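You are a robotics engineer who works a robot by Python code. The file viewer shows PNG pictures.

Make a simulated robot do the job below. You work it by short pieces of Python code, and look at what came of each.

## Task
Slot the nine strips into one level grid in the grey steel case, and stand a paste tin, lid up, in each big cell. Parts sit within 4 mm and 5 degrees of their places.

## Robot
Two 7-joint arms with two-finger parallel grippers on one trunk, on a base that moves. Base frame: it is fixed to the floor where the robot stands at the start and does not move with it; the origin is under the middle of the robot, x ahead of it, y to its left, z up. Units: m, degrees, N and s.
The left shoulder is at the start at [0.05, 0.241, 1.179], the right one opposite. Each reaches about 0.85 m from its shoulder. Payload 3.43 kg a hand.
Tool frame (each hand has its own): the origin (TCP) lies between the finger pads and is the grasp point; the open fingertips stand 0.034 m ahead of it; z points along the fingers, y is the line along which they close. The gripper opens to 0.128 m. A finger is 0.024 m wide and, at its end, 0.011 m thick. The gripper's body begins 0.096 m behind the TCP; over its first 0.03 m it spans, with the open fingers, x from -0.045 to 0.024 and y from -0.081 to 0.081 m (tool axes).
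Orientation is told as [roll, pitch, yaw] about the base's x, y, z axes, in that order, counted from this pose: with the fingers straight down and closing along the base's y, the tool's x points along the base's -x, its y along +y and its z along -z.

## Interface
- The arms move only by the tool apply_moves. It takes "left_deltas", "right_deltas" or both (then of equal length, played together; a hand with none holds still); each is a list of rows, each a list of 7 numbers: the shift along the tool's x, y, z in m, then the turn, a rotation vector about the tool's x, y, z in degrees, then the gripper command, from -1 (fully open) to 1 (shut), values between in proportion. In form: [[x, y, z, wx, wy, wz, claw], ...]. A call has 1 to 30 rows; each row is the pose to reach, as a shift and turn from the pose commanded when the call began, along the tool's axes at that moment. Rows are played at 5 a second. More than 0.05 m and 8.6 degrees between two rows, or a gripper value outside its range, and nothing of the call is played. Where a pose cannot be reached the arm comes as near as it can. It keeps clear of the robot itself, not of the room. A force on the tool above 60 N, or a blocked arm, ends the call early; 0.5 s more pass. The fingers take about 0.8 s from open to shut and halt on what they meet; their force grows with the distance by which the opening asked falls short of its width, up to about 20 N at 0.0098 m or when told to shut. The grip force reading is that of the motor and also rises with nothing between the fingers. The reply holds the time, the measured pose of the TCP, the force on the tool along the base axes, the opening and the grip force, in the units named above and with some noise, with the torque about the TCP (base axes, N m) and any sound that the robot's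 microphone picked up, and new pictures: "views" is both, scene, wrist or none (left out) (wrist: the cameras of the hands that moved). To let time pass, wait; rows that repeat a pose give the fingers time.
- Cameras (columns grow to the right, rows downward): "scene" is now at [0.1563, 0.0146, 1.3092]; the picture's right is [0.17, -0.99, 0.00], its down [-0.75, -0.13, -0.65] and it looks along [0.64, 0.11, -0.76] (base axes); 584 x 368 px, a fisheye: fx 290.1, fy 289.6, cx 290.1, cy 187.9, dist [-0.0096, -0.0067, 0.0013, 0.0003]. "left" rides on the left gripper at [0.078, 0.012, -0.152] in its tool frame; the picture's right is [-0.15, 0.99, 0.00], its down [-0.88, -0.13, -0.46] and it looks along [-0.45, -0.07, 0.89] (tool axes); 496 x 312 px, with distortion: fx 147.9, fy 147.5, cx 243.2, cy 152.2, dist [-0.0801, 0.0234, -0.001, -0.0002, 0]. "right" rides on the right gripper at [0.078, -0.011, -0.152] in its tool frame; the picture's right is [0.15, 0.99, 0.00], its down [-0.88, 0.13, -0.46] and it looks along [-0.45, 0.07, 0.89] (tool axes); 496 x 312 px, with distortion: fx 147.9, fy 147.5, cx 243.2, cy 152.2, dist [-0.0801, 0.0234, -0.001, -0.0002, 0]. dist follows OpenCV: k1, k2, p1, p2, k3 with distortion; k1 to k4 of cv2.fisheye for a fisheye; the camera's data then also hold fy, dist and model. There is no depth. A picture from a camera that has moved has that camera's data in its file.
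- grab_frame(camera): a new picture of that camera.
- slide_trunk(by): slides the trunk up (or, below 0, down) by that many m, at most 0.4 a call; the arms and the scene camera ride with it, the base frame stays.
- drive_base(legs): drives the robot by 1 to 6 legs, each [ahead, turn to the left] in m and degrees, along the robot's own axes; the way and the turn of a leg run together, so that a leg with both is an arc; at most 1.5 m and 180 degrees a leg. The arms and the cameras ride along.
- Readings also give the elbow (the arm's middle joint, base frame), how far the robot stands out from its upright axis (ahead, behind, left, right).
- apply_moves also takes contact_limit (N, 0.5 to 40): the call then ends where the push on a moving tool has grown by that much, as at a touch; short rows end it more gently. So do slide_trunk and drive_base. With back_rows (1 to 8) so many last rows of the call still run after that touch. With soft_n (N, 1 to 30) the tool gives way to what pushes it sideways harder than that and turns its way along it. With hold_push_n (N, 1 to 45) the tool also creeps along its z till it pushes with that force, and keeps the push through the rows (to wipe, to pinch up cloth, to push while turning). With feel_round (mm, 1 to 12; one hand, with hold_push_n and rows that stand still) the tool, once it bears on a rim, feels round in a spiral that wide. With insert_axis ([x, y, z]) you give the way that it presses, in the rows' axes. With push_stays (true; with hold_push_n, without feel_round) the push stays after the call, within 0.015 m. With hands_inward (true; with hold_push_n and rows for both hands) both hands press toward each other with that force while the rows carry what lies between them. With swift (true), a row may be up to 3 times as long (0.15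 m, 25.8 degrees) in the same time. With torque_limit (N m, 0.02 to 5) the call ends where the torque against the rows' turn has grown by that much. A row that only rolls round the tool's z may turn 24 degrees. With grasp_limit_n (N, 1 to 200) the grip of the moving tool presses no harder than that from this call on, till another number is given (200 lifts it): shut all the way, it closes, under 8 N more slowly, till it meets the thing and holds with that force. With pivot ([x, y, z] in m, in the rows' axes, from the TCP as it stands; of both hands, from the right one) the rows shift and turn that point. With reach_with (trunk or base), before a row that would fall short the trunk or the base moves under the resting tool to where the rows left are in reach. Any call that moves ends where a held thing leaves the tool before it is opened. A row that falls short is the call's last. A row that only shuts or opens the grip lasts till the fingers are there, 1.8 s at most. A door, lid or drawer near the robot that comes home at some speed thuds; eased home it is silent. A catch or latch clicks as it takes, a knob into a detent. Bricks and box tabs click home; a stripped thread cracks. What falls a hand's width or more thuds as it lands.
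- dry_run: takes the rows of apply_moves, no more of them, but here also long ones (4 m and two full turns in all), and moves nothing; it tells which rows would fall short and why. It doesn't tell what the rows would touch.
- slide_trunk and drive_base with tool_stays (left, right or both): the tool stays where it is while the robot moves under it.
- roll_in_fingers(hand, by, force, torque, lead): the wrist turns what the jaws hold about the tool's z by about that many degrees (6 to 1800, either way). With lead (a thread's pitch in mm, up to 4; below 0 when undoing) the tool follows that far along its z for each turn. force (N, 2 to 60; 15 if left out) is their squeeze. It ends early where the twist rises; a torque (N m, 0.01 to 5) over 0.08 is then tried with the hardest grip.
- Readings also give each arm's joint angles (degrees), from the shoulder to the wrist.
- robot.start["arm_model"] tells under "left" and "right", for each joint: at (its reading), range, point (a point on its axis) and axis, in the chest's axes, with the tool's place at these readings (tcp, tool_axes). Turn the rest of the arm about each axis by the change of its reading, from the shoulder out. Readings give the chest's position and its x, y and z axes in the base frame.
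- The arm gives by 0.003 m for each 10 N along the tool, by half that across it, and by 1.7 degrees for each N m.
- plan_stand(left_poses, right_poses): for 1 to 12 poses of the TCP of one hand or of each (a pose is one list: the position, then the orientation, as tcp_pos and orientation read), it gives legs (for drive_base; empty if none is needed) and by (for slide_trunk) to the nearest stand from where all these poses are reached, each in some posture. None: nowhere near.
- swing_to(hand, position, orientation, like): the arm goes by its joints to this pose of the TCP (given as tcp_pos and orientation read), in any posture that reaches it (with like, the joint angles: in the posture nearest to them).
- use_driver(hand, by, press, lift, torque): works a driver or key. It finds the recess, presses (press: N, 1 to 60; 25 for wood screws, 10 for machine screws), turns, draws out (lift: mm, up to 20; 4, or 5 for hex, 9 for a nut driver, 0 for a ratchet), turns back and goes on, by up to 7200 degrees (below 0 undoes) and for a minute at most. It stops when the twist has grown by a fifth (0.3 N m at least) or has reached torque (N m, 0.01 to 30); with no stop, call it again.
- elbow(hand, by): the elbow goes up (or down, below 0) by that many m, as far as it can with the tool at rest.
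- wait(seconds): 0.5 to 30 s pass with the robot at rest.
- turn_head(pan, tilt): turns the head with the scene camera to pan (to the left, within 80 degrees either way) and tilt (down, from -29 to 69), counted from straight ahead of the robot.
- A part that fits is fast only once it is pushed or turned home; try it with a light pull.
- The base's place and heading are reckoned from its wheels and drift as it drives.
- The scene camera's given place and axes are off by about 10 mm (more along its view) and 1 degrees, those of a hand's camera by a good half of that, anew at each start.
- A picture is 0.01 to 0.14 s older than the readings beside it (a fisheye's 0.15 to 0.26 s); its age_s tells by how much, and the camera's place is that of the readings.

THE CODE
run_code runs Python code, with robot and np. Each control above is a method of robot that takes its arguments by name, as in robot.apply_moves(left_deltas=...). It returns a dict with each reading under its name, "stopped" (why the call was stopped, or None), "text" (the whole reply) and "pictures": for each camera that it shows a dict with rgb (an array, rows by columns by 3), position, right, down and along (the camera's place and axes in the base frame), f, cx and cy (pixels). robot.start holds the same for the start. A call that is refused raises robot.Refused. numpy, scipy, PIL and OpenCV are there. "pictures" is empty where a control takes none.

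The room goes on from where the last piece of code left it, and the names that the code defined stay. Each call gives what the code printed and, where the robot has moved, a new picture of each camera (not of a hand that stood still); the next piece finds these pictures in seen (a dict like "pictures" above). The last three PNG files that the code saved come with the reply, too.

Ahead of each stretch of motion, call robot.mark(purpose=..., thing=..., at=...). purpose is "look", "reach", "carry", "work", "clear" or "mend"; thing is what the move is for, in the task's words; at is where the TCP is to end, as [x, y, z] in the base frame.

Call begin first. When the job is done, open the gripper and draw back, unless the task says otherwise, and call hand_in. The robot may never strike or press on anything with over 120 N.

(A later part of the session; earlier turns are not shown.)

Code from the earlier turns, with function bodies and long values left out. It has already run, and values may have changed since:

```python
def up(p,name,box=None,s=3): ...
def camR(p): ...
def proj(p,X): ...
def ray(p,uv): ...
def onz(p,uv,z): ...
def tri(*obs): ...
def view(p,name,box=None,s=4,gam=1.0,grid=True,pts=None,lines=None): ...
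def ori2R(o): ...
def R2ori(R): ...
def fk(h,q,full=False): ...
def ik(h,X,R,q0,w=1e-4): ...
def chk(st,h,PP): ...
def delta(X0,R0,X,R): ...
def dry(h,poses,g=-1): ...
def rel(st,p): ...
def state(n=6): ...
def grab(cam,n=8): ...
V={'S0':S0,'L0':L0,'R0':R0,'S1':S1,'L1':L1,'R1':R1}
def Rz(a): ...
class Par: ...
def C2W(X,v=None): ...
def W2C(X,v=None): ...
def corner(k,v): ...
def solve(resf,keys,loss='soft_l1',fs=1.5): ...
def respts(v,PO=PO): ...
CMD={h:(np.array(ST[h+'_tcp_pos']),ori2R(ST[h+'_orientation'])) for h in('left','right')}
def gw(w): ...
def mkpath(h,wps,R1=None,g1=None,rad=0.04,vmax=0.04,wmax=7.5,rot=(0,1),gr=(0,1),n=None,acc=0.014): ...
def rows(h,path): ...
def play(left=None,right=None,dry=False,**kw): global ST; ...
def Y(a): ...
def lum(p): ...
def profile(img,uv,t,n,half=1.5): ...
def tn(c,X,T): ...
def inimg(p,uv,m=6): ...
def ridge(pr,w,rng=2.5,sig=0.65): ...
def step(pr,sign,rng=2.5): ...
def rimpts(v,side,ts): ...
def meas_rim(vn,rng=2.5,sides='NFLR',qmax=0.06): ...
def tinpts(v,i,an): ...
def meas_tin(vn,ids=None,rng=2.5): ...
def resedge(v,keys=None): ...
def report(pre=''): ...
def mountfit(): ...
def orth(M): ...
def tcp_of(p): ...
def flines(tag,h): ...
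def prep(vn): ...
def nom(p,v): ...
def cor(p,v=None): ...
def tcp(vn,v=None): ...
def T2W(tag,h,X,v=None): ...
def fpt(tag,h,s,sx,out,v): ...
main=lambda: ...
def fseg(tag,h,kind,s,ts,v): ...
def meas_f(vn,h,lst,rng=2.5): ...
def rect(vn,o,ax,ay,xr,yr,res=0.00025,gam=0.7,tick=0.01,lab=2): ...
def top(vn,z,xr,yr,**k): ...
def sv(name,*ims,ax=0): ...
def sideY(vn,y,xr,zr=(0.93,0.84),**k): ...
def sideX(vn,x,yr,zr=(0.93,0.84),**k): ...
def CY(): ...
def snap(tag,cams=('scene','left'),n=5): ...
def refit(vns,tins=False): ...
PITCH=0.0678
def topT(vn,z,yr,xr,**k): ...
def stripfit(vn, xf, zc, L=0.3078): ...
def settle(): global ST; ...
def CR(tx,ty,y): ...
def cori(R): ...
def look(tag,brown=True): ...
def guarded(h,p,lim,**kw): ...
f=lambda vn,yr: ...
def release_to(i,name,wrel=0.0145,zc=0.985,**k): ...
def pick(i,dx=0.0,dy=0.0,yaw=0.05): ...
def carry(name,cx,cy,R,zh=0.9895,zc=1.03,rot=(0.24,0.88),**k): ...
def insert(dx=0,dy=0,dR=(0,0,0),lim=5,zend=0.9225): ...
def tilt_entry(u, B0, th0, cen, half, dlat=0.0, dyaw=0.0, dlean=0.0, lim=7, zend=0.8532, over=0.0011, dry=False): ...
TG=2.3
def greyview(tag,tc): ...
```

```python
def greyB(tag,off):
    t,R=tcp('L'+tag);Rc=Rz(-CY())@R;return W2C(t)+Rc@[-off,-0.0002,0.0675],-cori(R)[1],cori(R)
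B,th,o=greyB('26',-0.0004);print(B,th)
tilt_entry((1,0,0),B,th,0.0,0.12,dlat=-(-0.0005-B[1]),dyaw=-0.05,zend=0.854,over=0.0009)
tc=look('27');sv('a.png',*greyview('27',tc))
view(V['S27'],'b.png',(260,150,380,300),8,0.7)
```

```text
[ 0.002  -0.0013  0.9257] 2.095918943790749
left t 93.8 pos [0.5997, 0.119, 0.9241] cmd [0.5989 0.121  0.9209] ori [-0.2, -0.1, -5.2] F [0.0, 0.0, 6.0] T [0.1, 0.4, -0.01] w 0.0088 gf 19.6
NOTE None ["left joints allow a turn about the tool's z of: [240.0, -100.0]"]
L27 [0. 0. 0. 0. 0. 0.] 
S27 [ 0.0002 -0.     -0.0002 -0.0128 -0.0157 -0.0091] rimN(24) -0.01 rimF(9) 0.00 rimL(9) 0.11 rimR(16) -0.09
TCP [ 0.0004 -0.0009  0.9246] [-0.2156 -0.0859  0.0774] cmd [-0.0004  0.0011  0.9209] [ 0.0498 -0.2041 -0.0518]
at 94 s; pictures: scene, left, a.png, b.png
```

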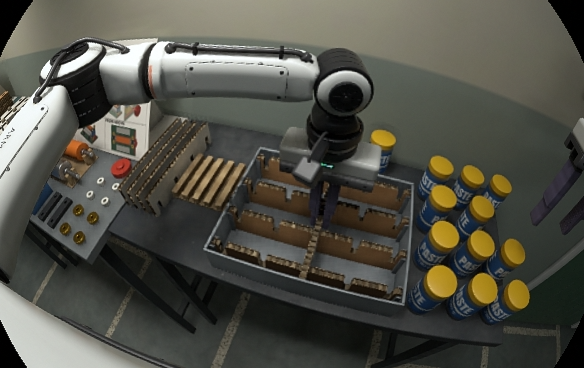

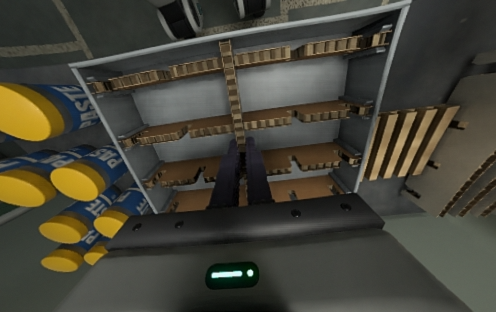

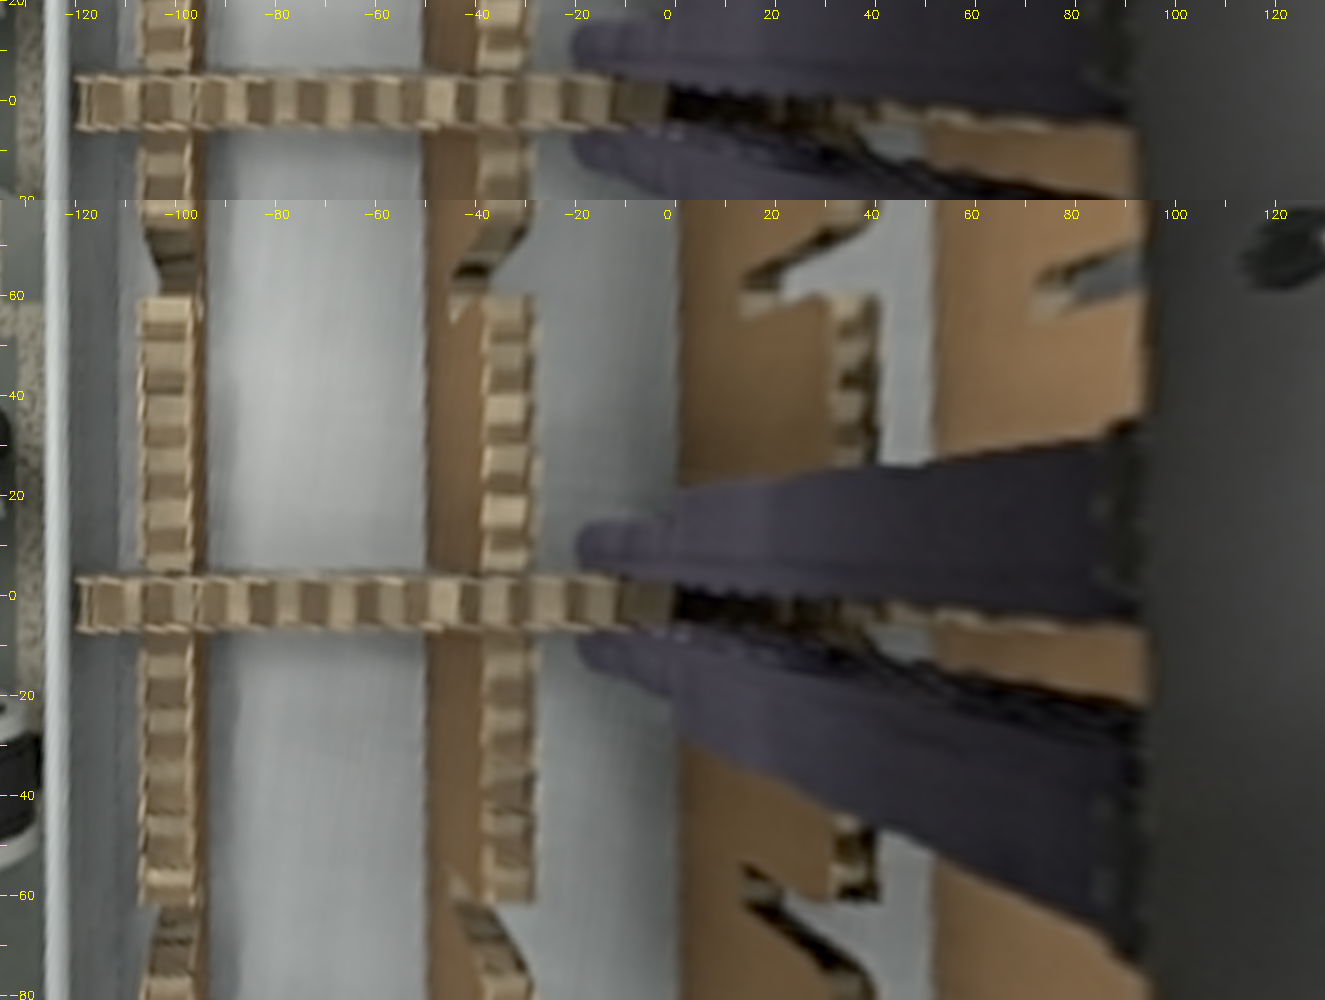

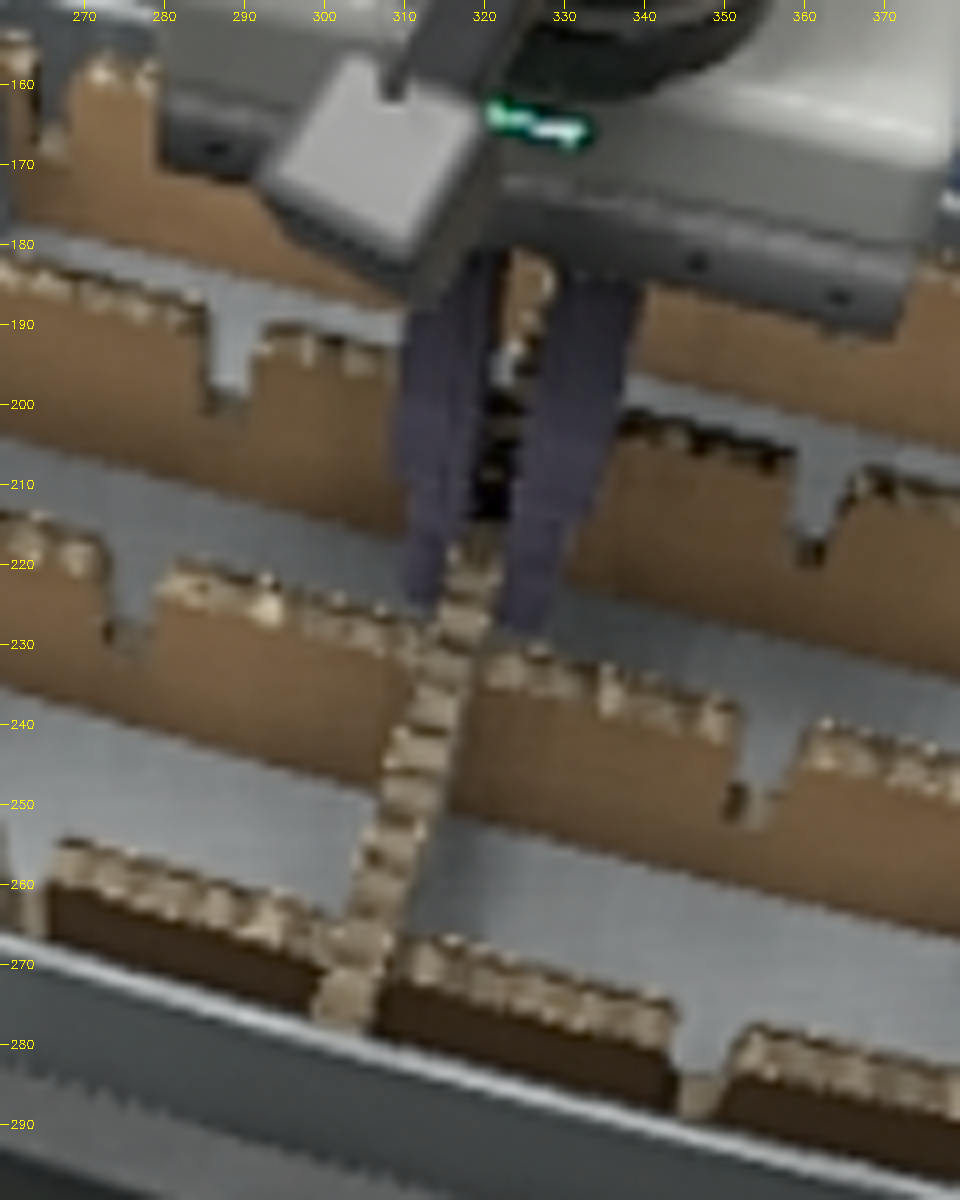

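```python
CMD['left']=(CMD['left'][0]+[0,0,0.001],CMD['left'][1]) if False else CMD['left']
release_to(5,("first grey strip","second grey strip"),wrel=0.0155,zc=0.98)
tc=look('28')
sv('a.png',top('L28',0.916,(-0.13,0.15),(0.36,0.29),res=.0002),sideY('L28',0.0047,(-0.13,0.15),(0.93,0.85),res=.0002),sideY('L28',-0.0005,(-0.13,0.15),(0.93,0.89),res=.0002))
view(V['S28'],'b.png',(260,150,380,300),8,0.7)
```

```text
left t 95.0 pos [0.5994, 0.1189, 0.9242] cmd [0.5989 0.121  0.9209] ori [-0.2, -0.1, -5.2] F [0.1, -0.7, 0.5] T [-0.04, -0.01, -0.01] w 0.0152 gf 0.1
NOTE None ["left joints allow a turn about the tool's z of: [240.0, -100.0]"]
14 every row is in reach
left t 98.2 pos [0.6771, 0.4308, 0.9547] cmd [0.6771 0.4318 0.955 ] ori [0.0, 0.1, -5.2] F [-0.1, 0.3, -0.5] T [-0.02, 0.01, 0.01] w 0.0152 gf 0.0
NOTE None ["left joints allow a turn about the tool's z of: [190.0, -140.0]"]
L28 [ 0.      0.0003 -0.0003  0.0551 -0.0055  0.0047] rimF(16) 0.00 rimL(24) -0.03
S28 [ 0.0002 -0.     -0.0001 -0.0079 -0.012  -0.0099] rimN(24) -0.01 rimF(22) 0.08 rimL(10) -0.00 rimR(13) 0.01
TCP [0.0487 0.3174 0.9542] [0.0801 0.0456 0.088 ] cmd [0.0488 0.3177 0.955 ] [ 0.1  -0.05  0.05]
at 98 s; pictures: scene, left, a.png, b.png
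```

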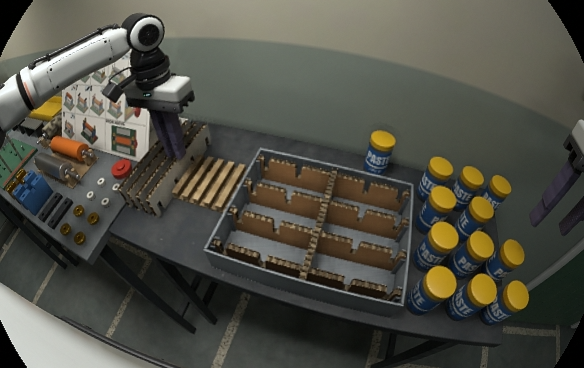

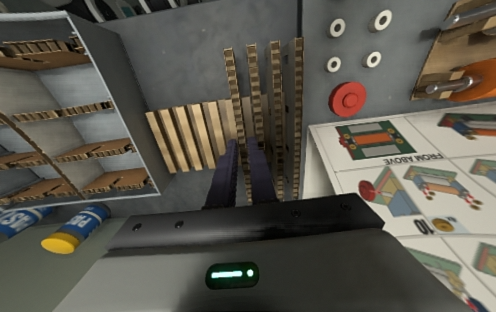

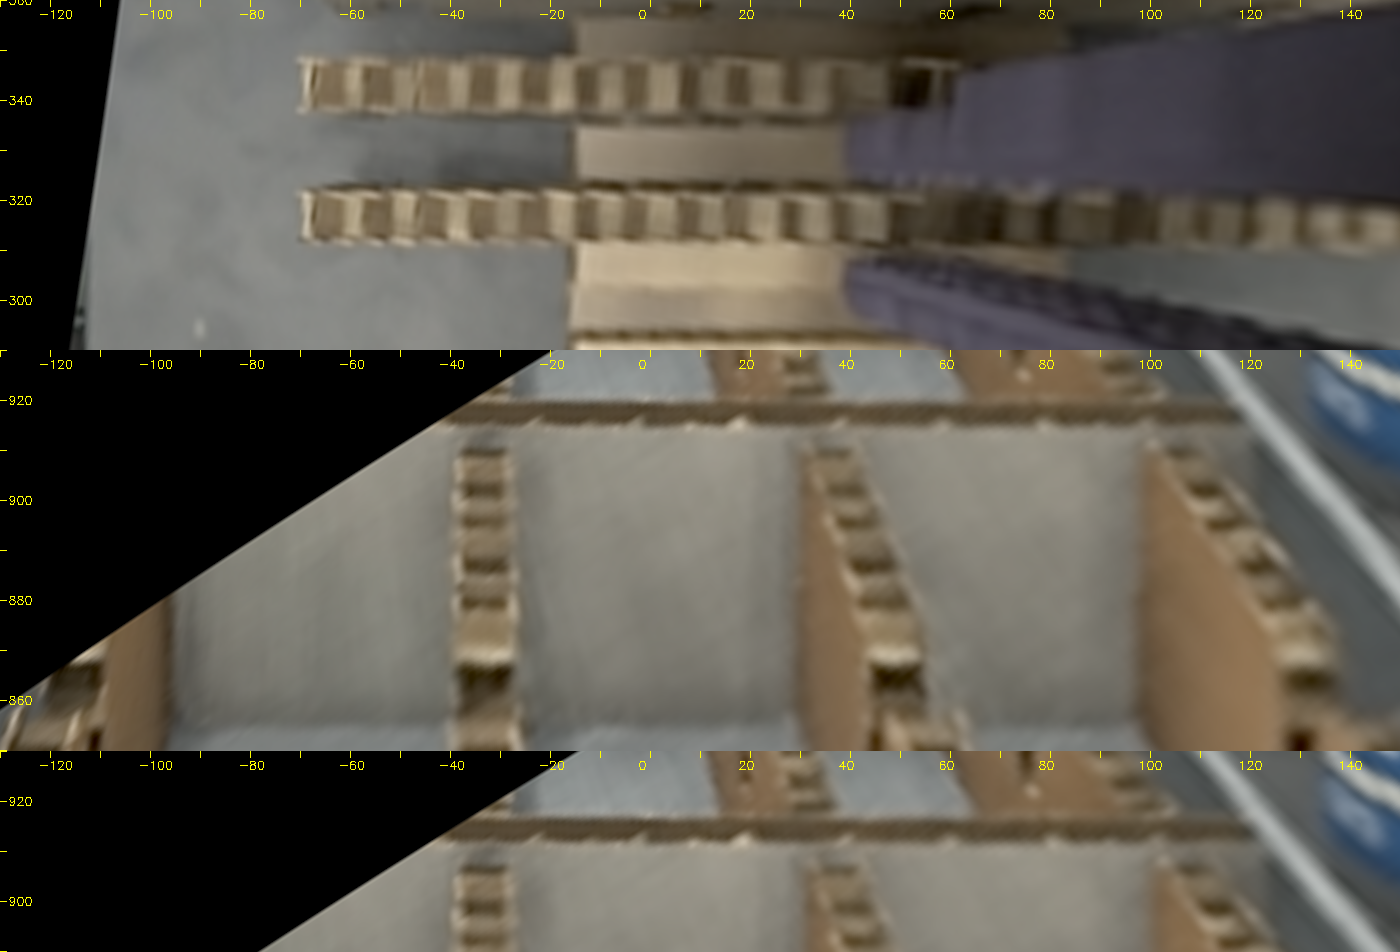

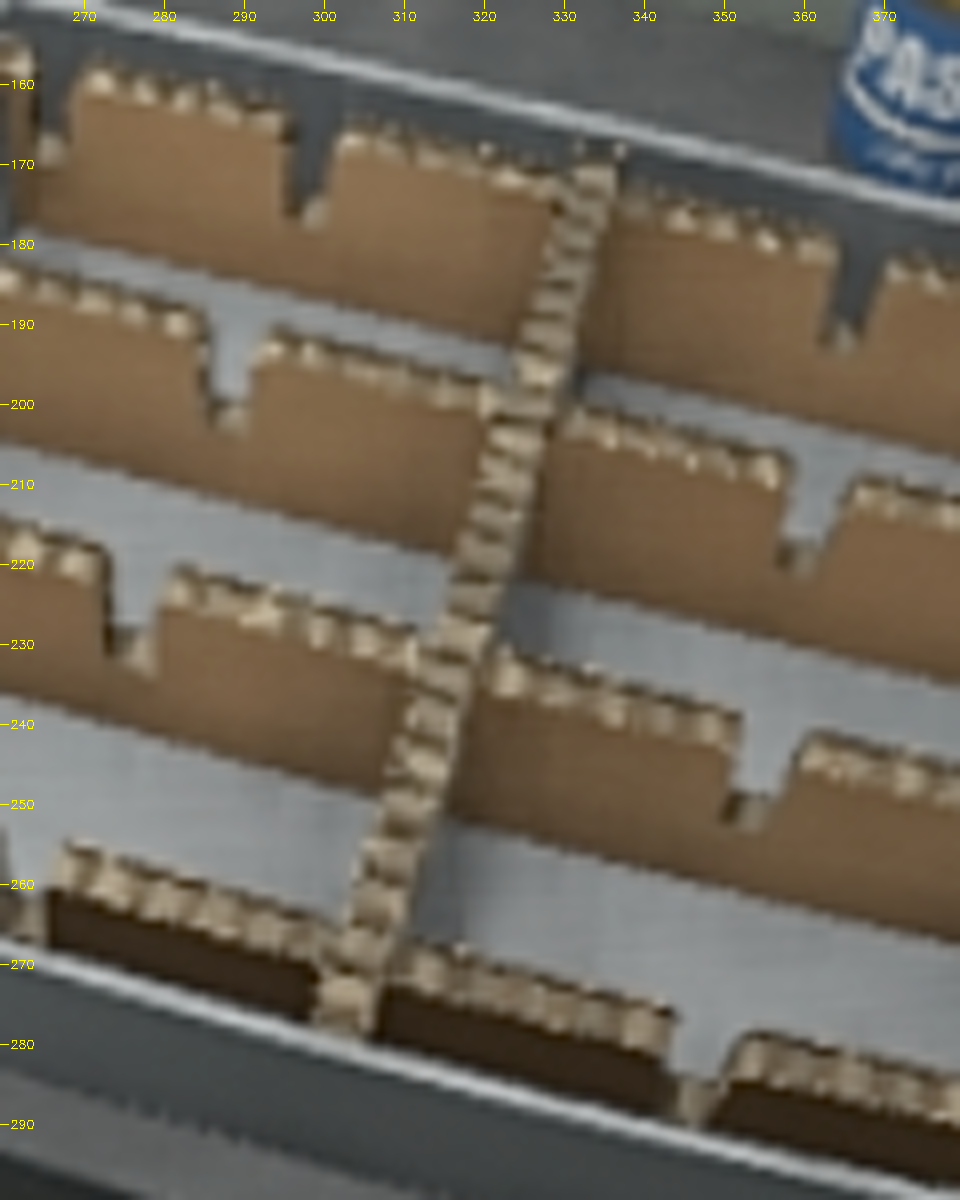

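```python
if pick(5,dx=0.0,dy=-0.0002) and carry("second grey strip",-0.0012,-2*PITCH+0.0008,CR(0.15,-TG,-0.05),zh=0.9925,rot=(0.3,0.8)):
    tc=look('29');sv('a.png',*greyview('29',tc),sideY('S29',tc[1]+0.0052,(-0.135,0.13),(0.99,0.90),res=.0002))
```

```text
left t 100.1 pos [0.6769, 0.4309, 0.9265] cmd [0.6771 0.4316 0.926 ] ori [0.1, 0.0, -5.2] F [0.2, 0.4, 0.4] T [0.01, 0.03, -0.02] w 0.0152 gf 0.1
NOTE None ["left joints allow a turn about the tool's z of: [190.0, -140.0]"]
left t 100.6 pos [0.6769, 0.4309, 0.9264] cmd [0.6771 0.4316 0.926 ] ori [0.1, 0.0, -5.2] F [0.8, -0.1, 0.2] T [0.01, 0.01, 0.0] w 0.0088 gf 20.4
NOTE None ["left joints allow a turn about the tool's z of: [190.0, -140.0]"]
grip at [0.0487 0.3168 0.9264] [0.1    0.0002 0.1003]
24 every row is in reach
left t 105.7 pos [0.5843, -0.0162, 0.9935] cmd [ 0.5855 -0.0142  0.9925] ori [0.0, -2.2, -5.5] F [0.2, 1.4, 0.2] T [-0.05, 0.02, 0.0] w 0.0087 gf 19.6
NOTE None ["left joints allow a turn about the tool's z of: [240.0, -100.0]"]
L29 [ 0.0012  0.0005 -0.0008  0.0124 -0.0956 -0.0624] rimN(14) -0.19 rimF(20) 0.10 rimR(6) -0.23
S29 [ 0.0001 -0.     -0.0001 -0.0113 -0.0157 -0.0053] rimN(23) -0.02 rimF(20) 0.06 rimL(10) 0.04 rimR(3) -0.21
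TCP [-0.0012 -0.1357  0.9924] [ 0.0163 -2.3091 -0.2609] cmd [-0.0012 -0.1348  0.9925] [ 0.15 -2.3  -0.05]
at 106 s; pictures: scene, left, a.png
```

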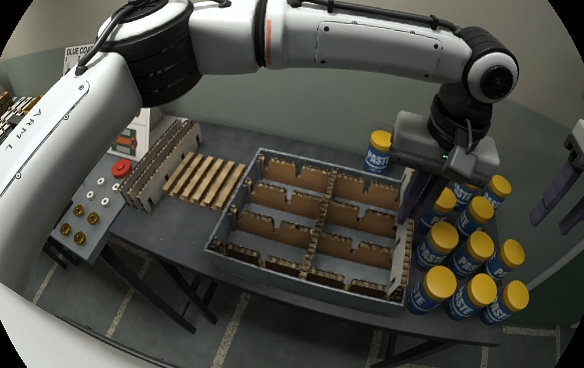

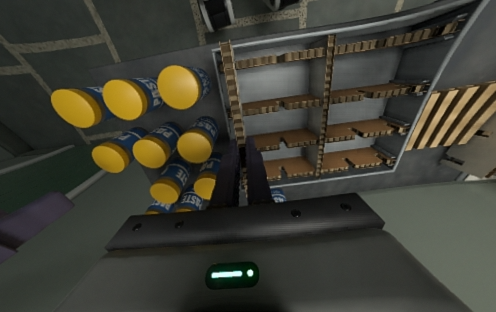

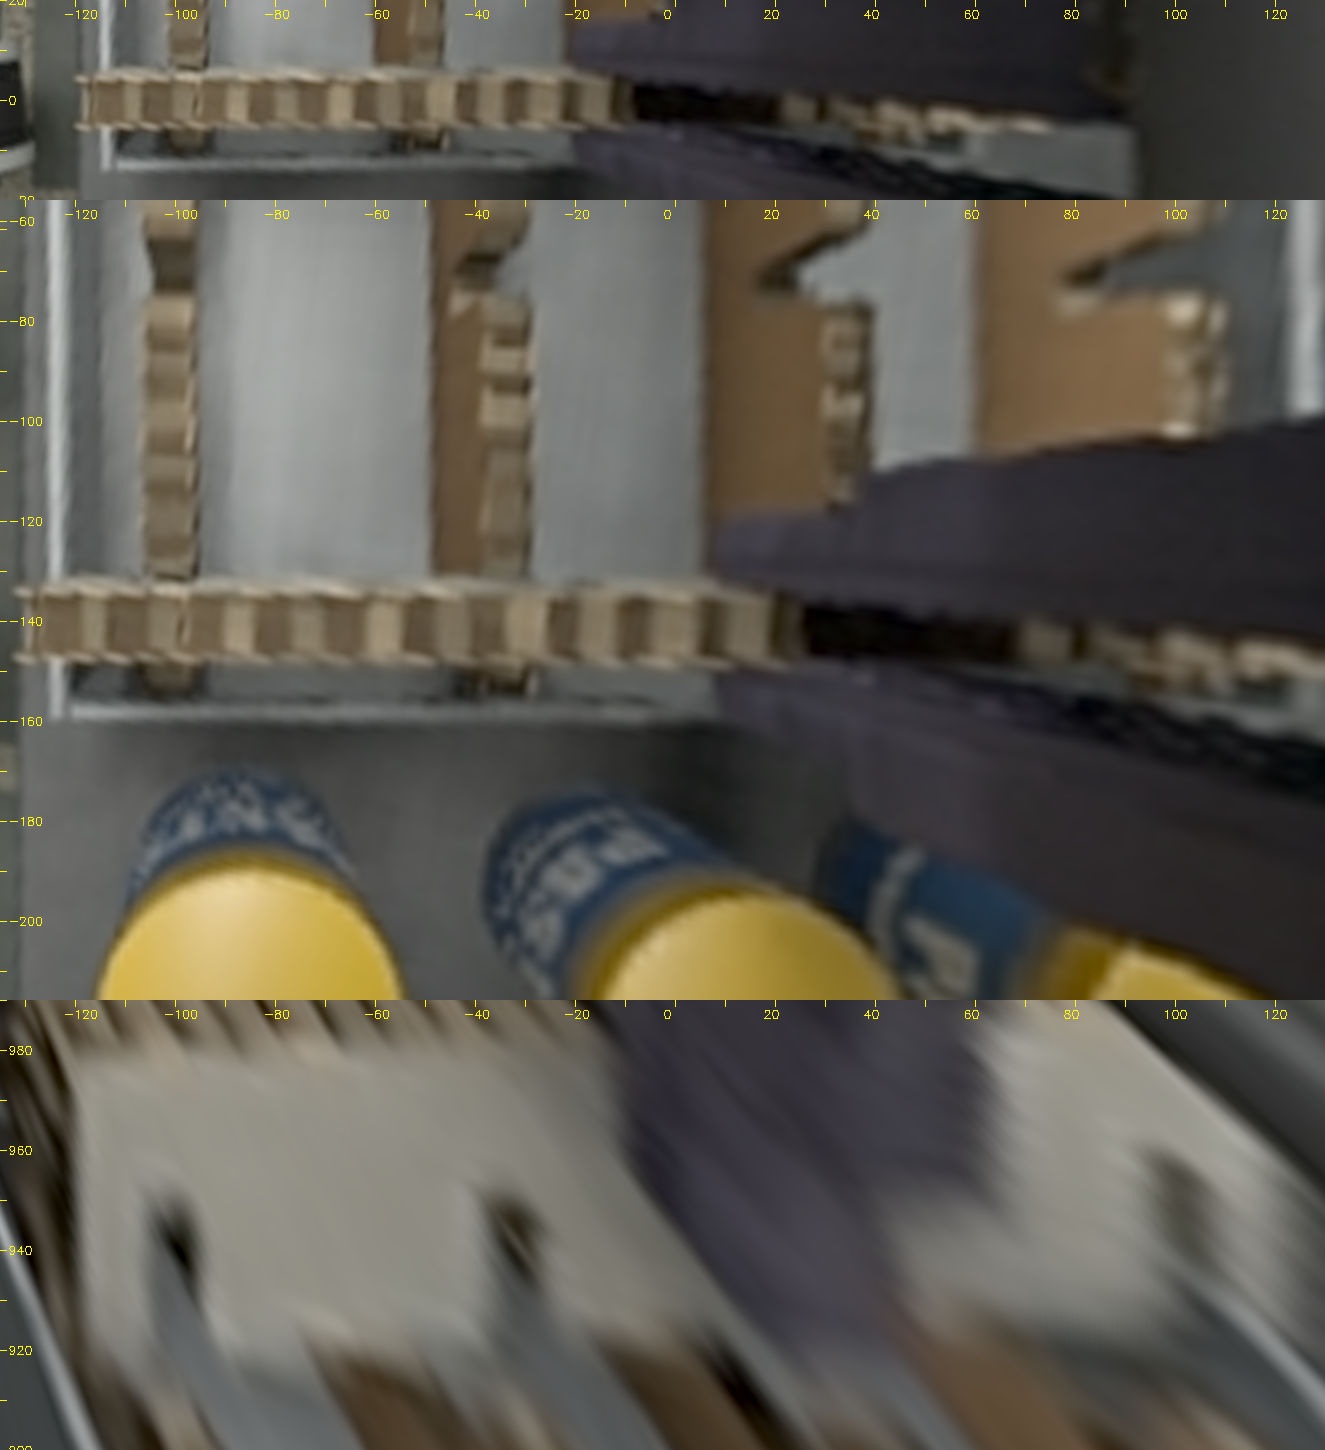

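```python
def grey_in(tag,off,ty,dyaw,zend=0.855):
    B,th,o=greyB(tag,off);print(B,th)
    return tilt_entry((1,0,0),B,th,0.0,0.12,dlat=-(ty-B[1]),dyaw=dyaw,zend=zend,over=0.0009)
grey_in('29',-0.0001,-2*PITCH-0.0003,0.2,zend=0.854)
tc=look('30');sv('a.png',*greyview('30',tc),sideY('S30',tc[1]+0.0052,(-0.135,0.13),(0.94,0.85),res=.0002))
```

```text
[ 0.0014 -0.1359  0.9249] 2.309148357800454
left t 109.7 pos [0.5855, -0.0153, 0.9244] cmd [ 0.5869 -0.0143  0.9216] ori [0.2, -0.1, -5.1] F [-1.4, 0.8, 4.6] T [-0.04, -0.05, 0.08] w 0.0087 gf 20.0
NOTE None ["left joints allow a turn about the tool's z of: [240.0, -100.0]"]
L30 [ 0.      0.0004 -0.0001  0.0389 -0.0005  0.0149] rimR(3) -0.31
S30 [ 0.0002 -0.     -0.0001 -0.0093 -0.0179  0.0027] rimN(22) -0.01 rimF(16) 0.03 rimL(9) 0.09 rimR(8) -0.10
TCP [-0.0006 -0.1354  0.9246] [ 0.2892 -0.1034  0.1535] cmd [ 0.0001 -0.1348  0.9216] [0.1498 0.0097 0.144 ]
at 110 s; pictures: scene, left, a.png
```

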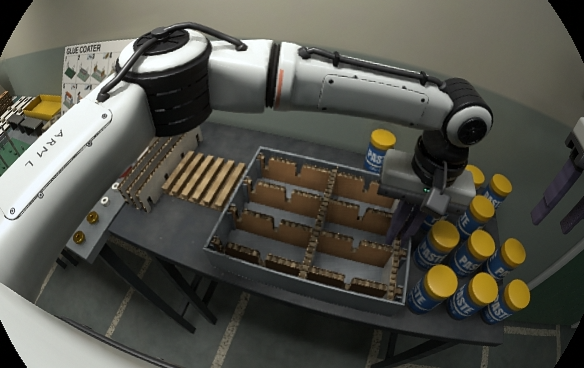

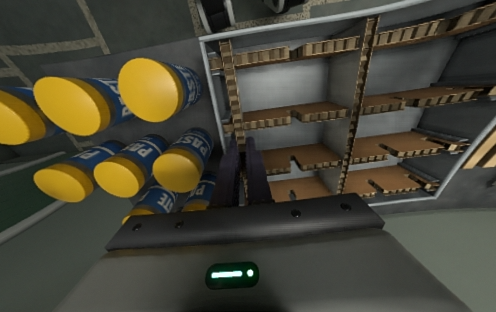

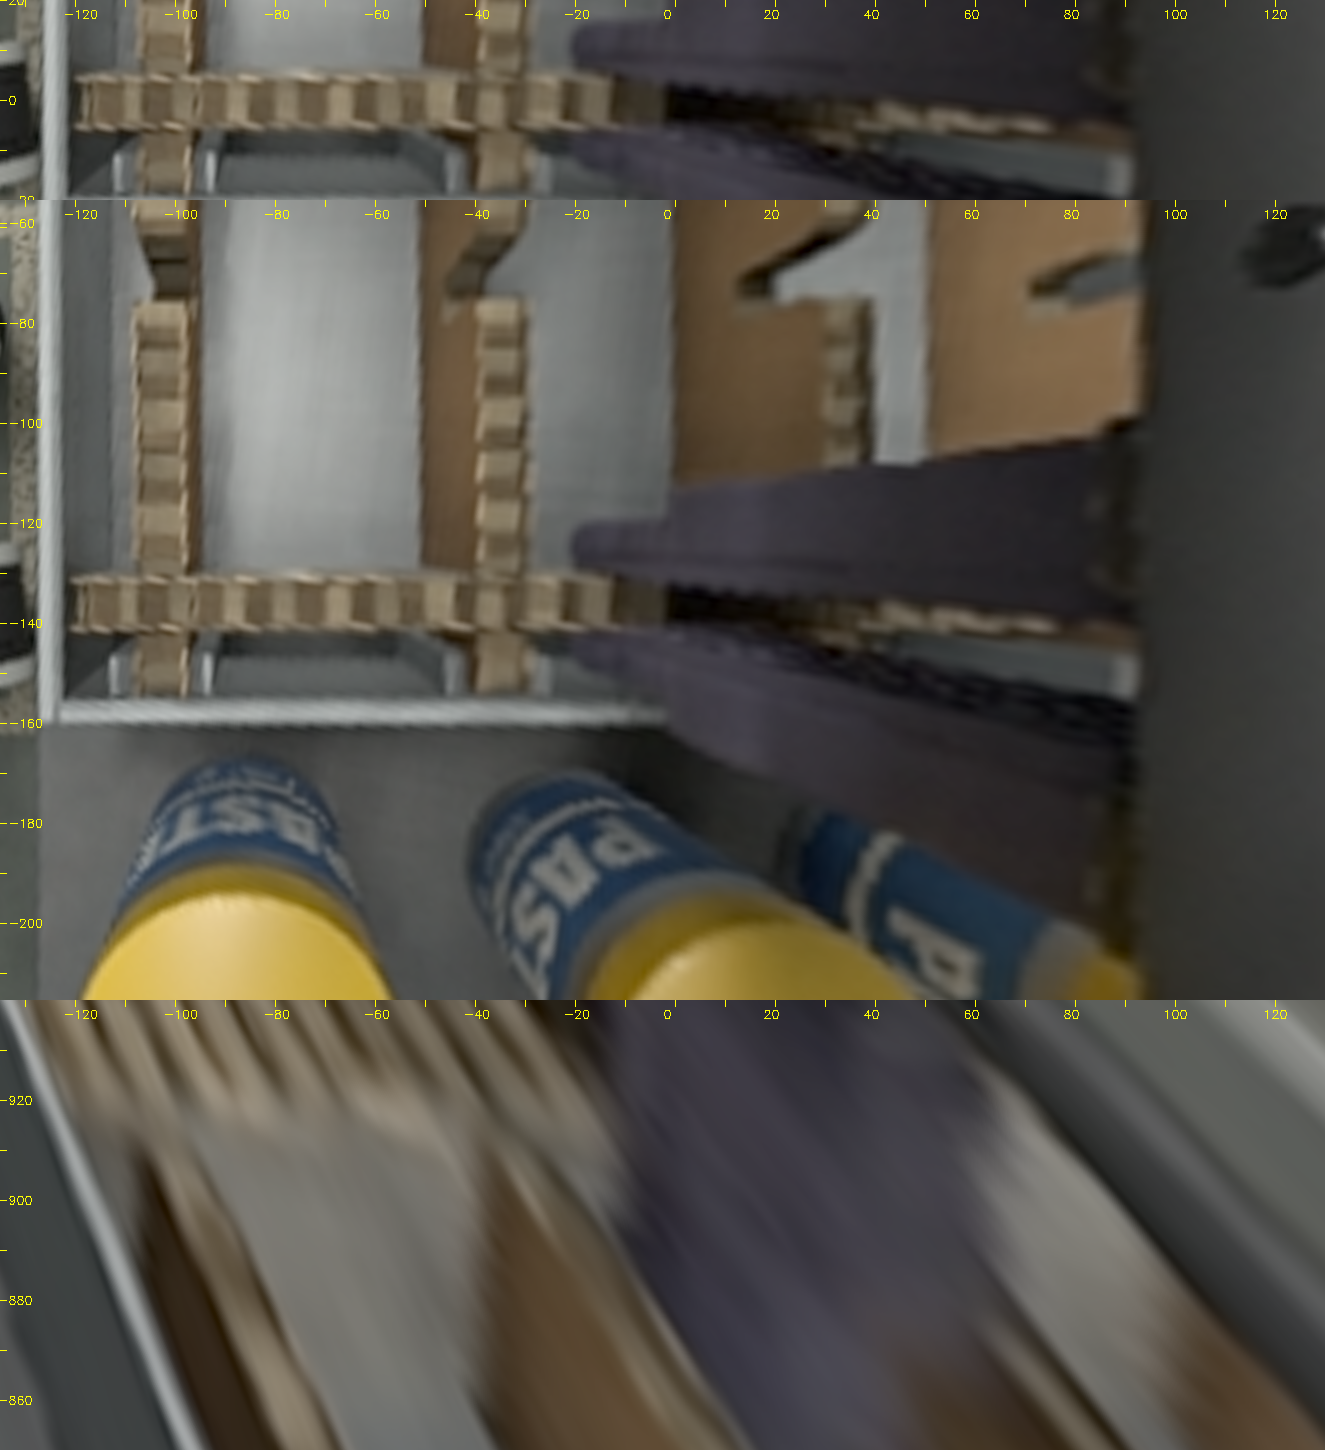

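```python
release_to(6,("second grey strip","third grey strip"),wrel=0.0142,zc=0.98,gr=(0.2,0.6))
tc=look('31')
sv('a.png',top('L31',0.916,(-0.13,0.15),(0.385,0.315),res=.0002))
view(V['S31'],'b.png',(300,150,430,310),7,0.7)
```

```text
left t 110.9 pos [0.5856, -0.0158, 0.9244] cmd [ 0.5869 -0.0143  0.9216] ori [0.3, -0.1, -5.2] F [0.1, 0.4, -0.1] T [0.01, 0.02, -0.01] w 0.014 gf 0.0
NOTE None ["left joints allow a turn about the tool's z of: [240.0, -100.0]"]
19 every row is in reach
left t 115.0 pos [0.6788, 0.4573, 0.9535] cmd [0.6796 0.4582 0.955 ] ori [0.2, 0.0, -5.2] F [-0.4, 0.5, 0.3] T [-0.02, 0.02, 0.0] w 0.014 gf 0.1
NOTE None ["left joints allow a turn about the tool's z of: [190.0, -150.0]"]
L31 [ 0.0003  0.      0.0002 -0.0231 -0.0436  0.0347] rimF(19) -0.10 rimL(24) -0.00
S31 [ 0.0002  0.     -0.0001  0.0043 -0.0126 -0.0071] rimN(24) -0.00 rimF(21) 0.10 rimL(9) 0.11 rimR(15) 0.00
TCP [0.0479 0.3428 0.9538] [ 0.2087 -0.0358  0.1345] cmd [0.0488 0.3442 0.955 ] [ 0.1  -0.05  0.05]
at 115 s; pictures: scene, left, a.png, b.png
```

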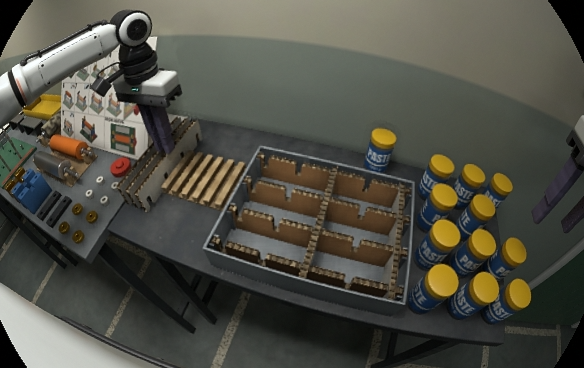

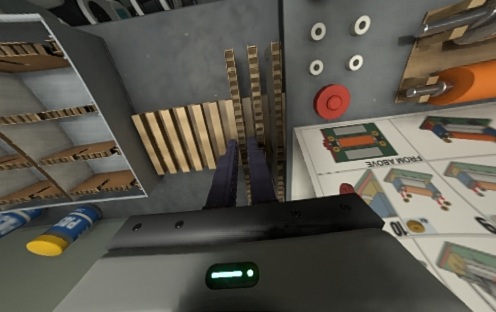

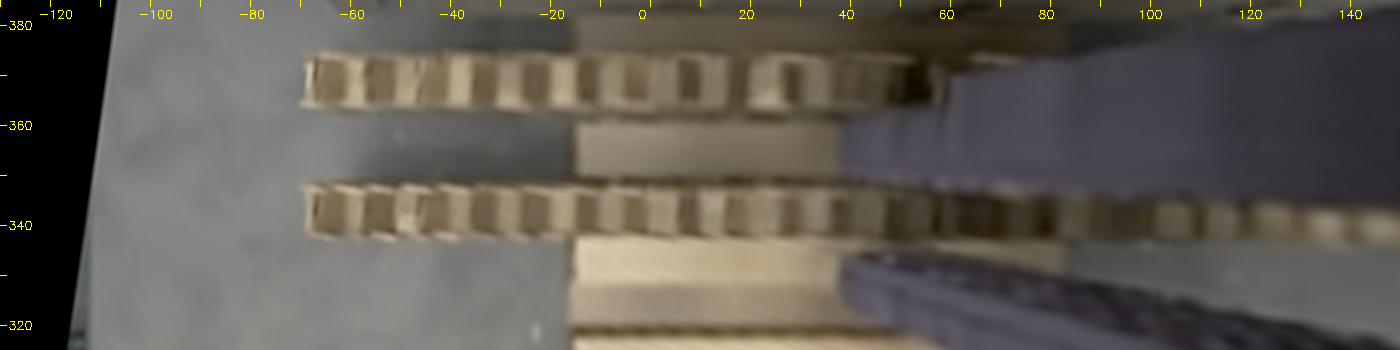

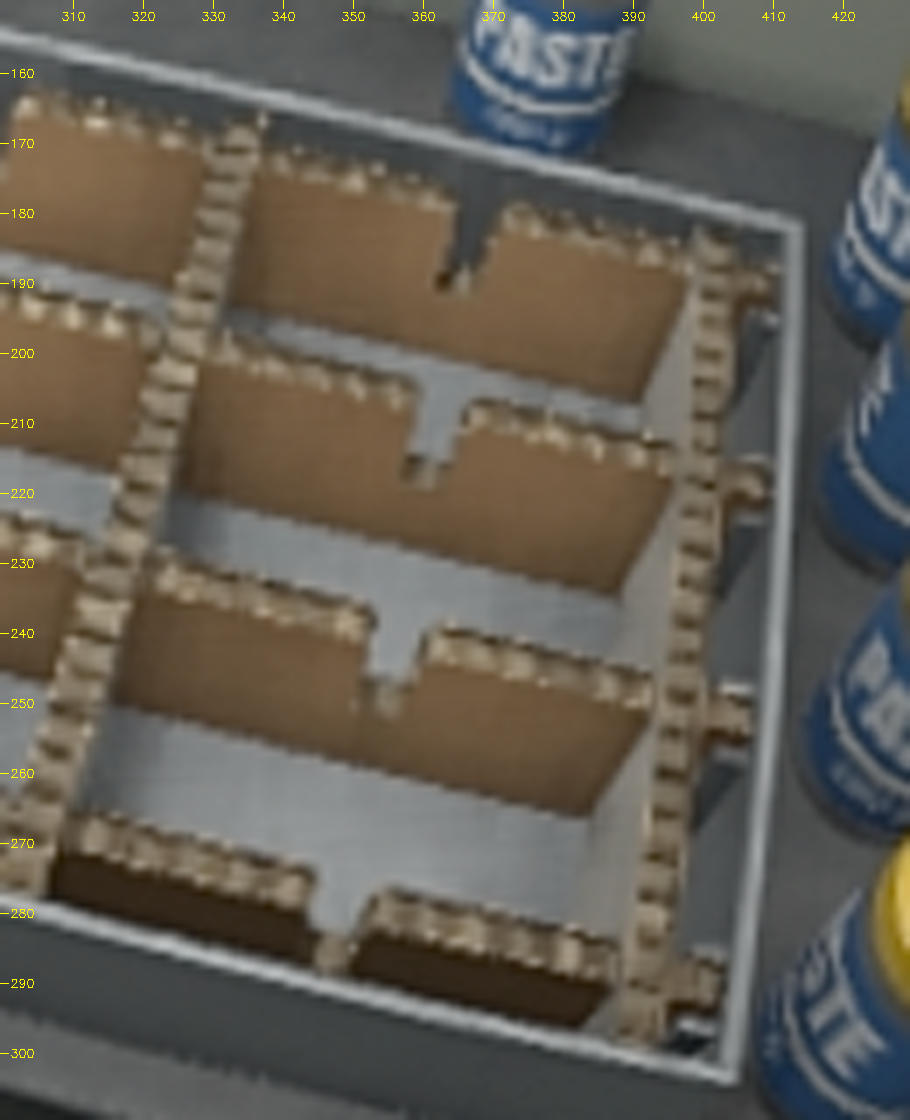

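```python
view(V['S1'],'a.png',(100,20,200,180),6,0.8)
view(V['L31'],'b.png',(270,100,370,210),8,0.8)
X,e=tri((cor(V['S1']),(157,36.5)),(cor(V['S0']),(153.5,19.5)));print('top',W2C(X),e)
X,e=tri((cor(V['S1']),(145,160)),(cor(V['L31']),(293,127.5)));print('bottom',W2C(X),e)
```

```text
top [0.2046 0.4331 1.1138] [array([ 0. , -0.2]), array([-0.1,  0.2])]
bottom [0.0493 0.4297 0.8679] [array([ 0.3, -0.2]), array([ 0.2, -0.5])]
at 115 s; pictures: a.png, b.png
```

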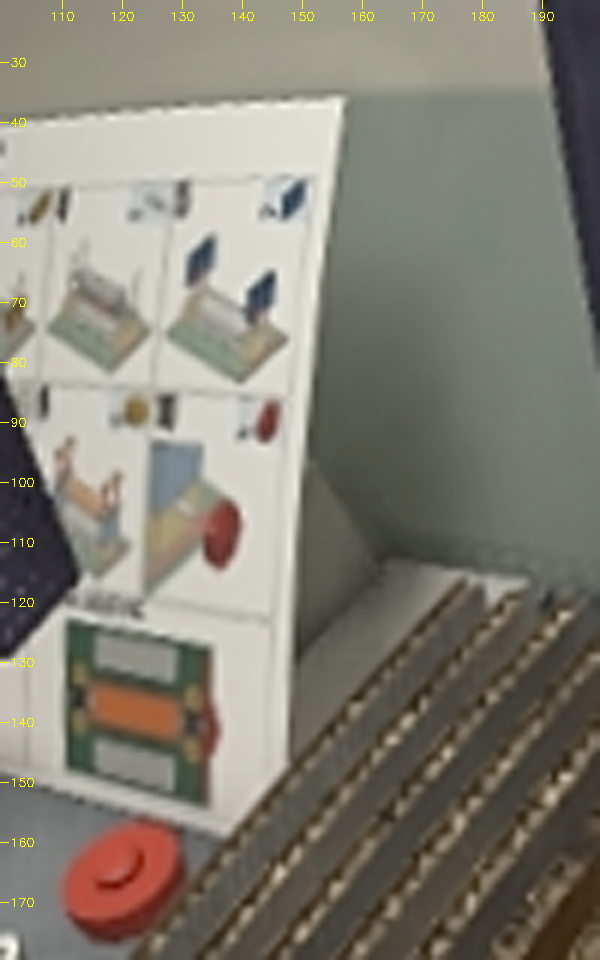

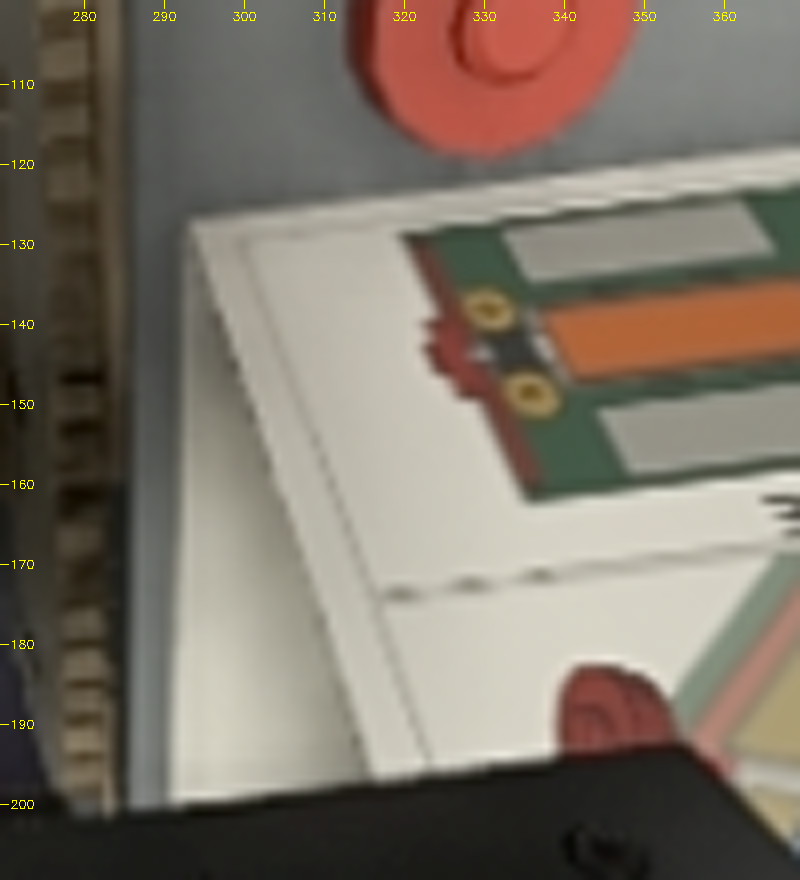

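```python
if pick(6,dx=0.0003,dy=-0.0002) and carry("third grey strip",-0.0010,-PITCH+0.0008,CR(0.1,-TG,0.0),zh=0.9925,rot=(0.3,0.8)):
    tc=look('32');sv('a.png',*greyview('32',tc))
```

```text
left t 116.8 pos [0.6798, 0.457, 0.9247] cmd [0.6798 0.4579 0.926 ] ori [0.2, 0.0, -5.1] F [-0.7, 0.0, -0.1] T [0.02, 0.02, -0.04] w 0.014 gf 0.0
NOTE None ["left joints allow a turn about the tool's z of: [190.0, -150.0]"]
left t 117.5 pos [0.6798, 0.4568, 0.9246] cmd [0.6798 0.4579 0.926 ] ori [0.2, 0.0, -5.2] F [-1.0, 0.1, 0.0] T [-0.01, 0.01, -0.02] w 0.0092 gf 19.8
NOTE None ["left joints allow a turn about the tool's z of: [190.0, -150.0]"]
grip at [0.0492 0.3429 0.9246] [0.2    0.0004 0.1003]
23 every row is in reach
left t 122.6 pos [0.5913, 0.0507, 0.9925] cmd [0.592  0.0533 0.9925] ori [-0.1, -2.5, -5.4] F [0.1, -0.2, -0.3] T [-0.01, 0.01, 0.0] w 0.0091 gf 19.8
NOTE None ["left joints allow a turn about the tool's z of: [240.0, -100.0]"]
L32 [-0.0001  0.0002 -0.0008  0.0041  0.0386 -0.0017] rimN(14) 0.01 rimF(17) -0.04 rimL(6) 0.25 rimR(12) -0.16
S32 [ 0.0001  0.     -0.0001 -0.0041 -0.0185 -0.0106] rimN(24) 0.00 rimF(18) 0.00 rimL(14) 0.10 rimR(17) 0.00
TCP [-0.0009 -0.0688  0.9917] [-0.0501 -2.4559 -0.1307] cmd [-0.001  -0.067   0.9925] [ 0.1 -2.3  0. ]
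at 123 s; pictures: scene, left, a.png
```

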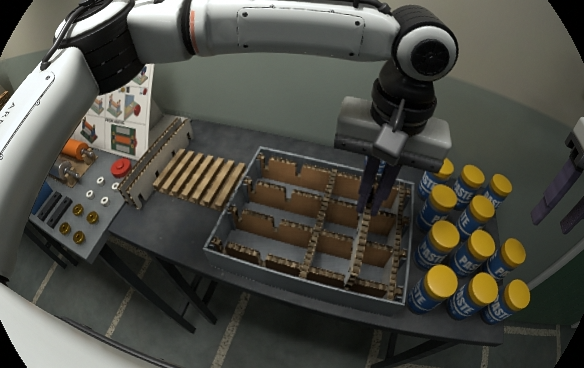

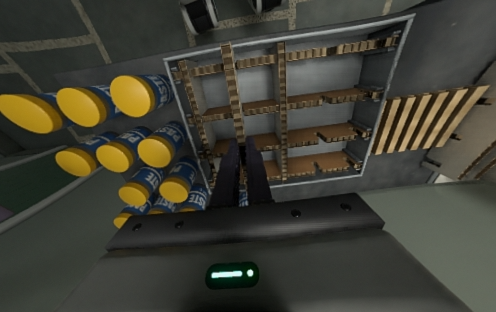

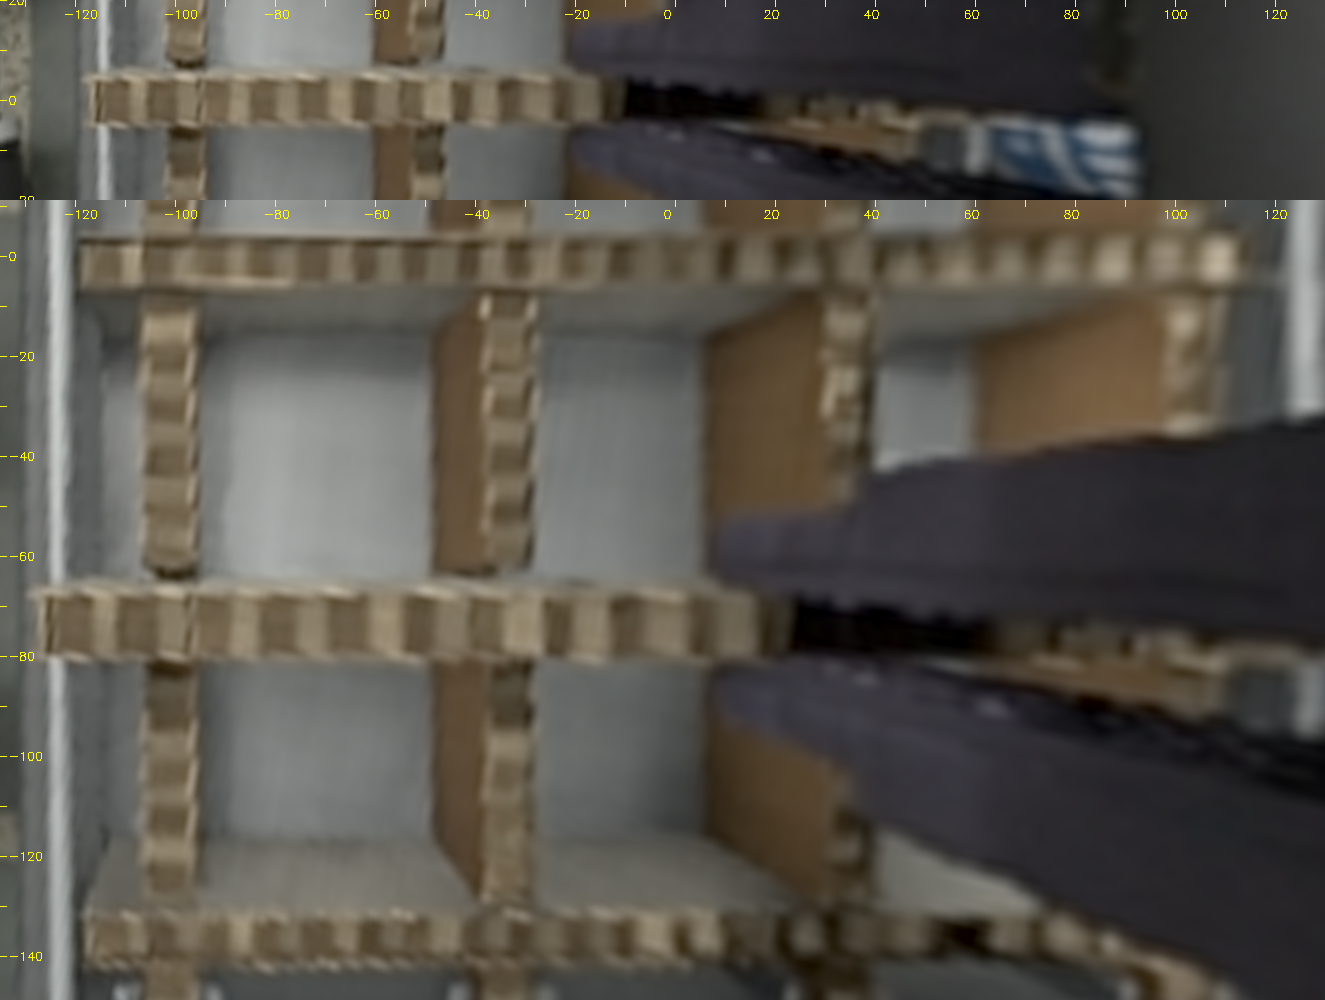

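```python
grey_in('32',0.0009,-0.0684,0.1,zend=0.8545)
tc=look('33');sv('a.png',*greyview('33',tc))
```

```text
[ 0.0029 -0.069   0.9243] 2.4559084983537622
left t 126.8 pos [0.5921, 0.0507, 0.9289] cmd [0.5921 0.0539 0.9228] ori [0.3, -0.1, -5.3] F [1.3, -0.3, 1.3] T [0.06, 0.06, -0.01] w 0.0091 gf 19.8
NOTE stopped in row 18 (left hand): the force on the tool changed by as much as was asked; the commanded pose now lies on the row's line, as far along as the tool got ["left joints allow a turn about the tool's z of: [240.0, -100.0]", "stopped in row 18 (left hand): the force on the tool changed by as much as was asked; the commanded pose now lies on the row's line, as far along as the tool got"]
L33 [0. 0. 0. 0. 0. 0.] 
S33 [ 0.0002  0.0001 -0.0001  0.0066 -0.0138 -0.0016] rimN(24) -0.01 rimF(9) 0.08 rimL(11) 0.11 rimR(14) -0.08
TCP [-0.0001 -0.0686  0.9298] [ 0.2834 -0.1773  0.0163] cmd [-0.001  -0.0664  0.9289] [0.0996 0.1561 0.0957]
at 127 s; pictures: scene, left, a.png
```

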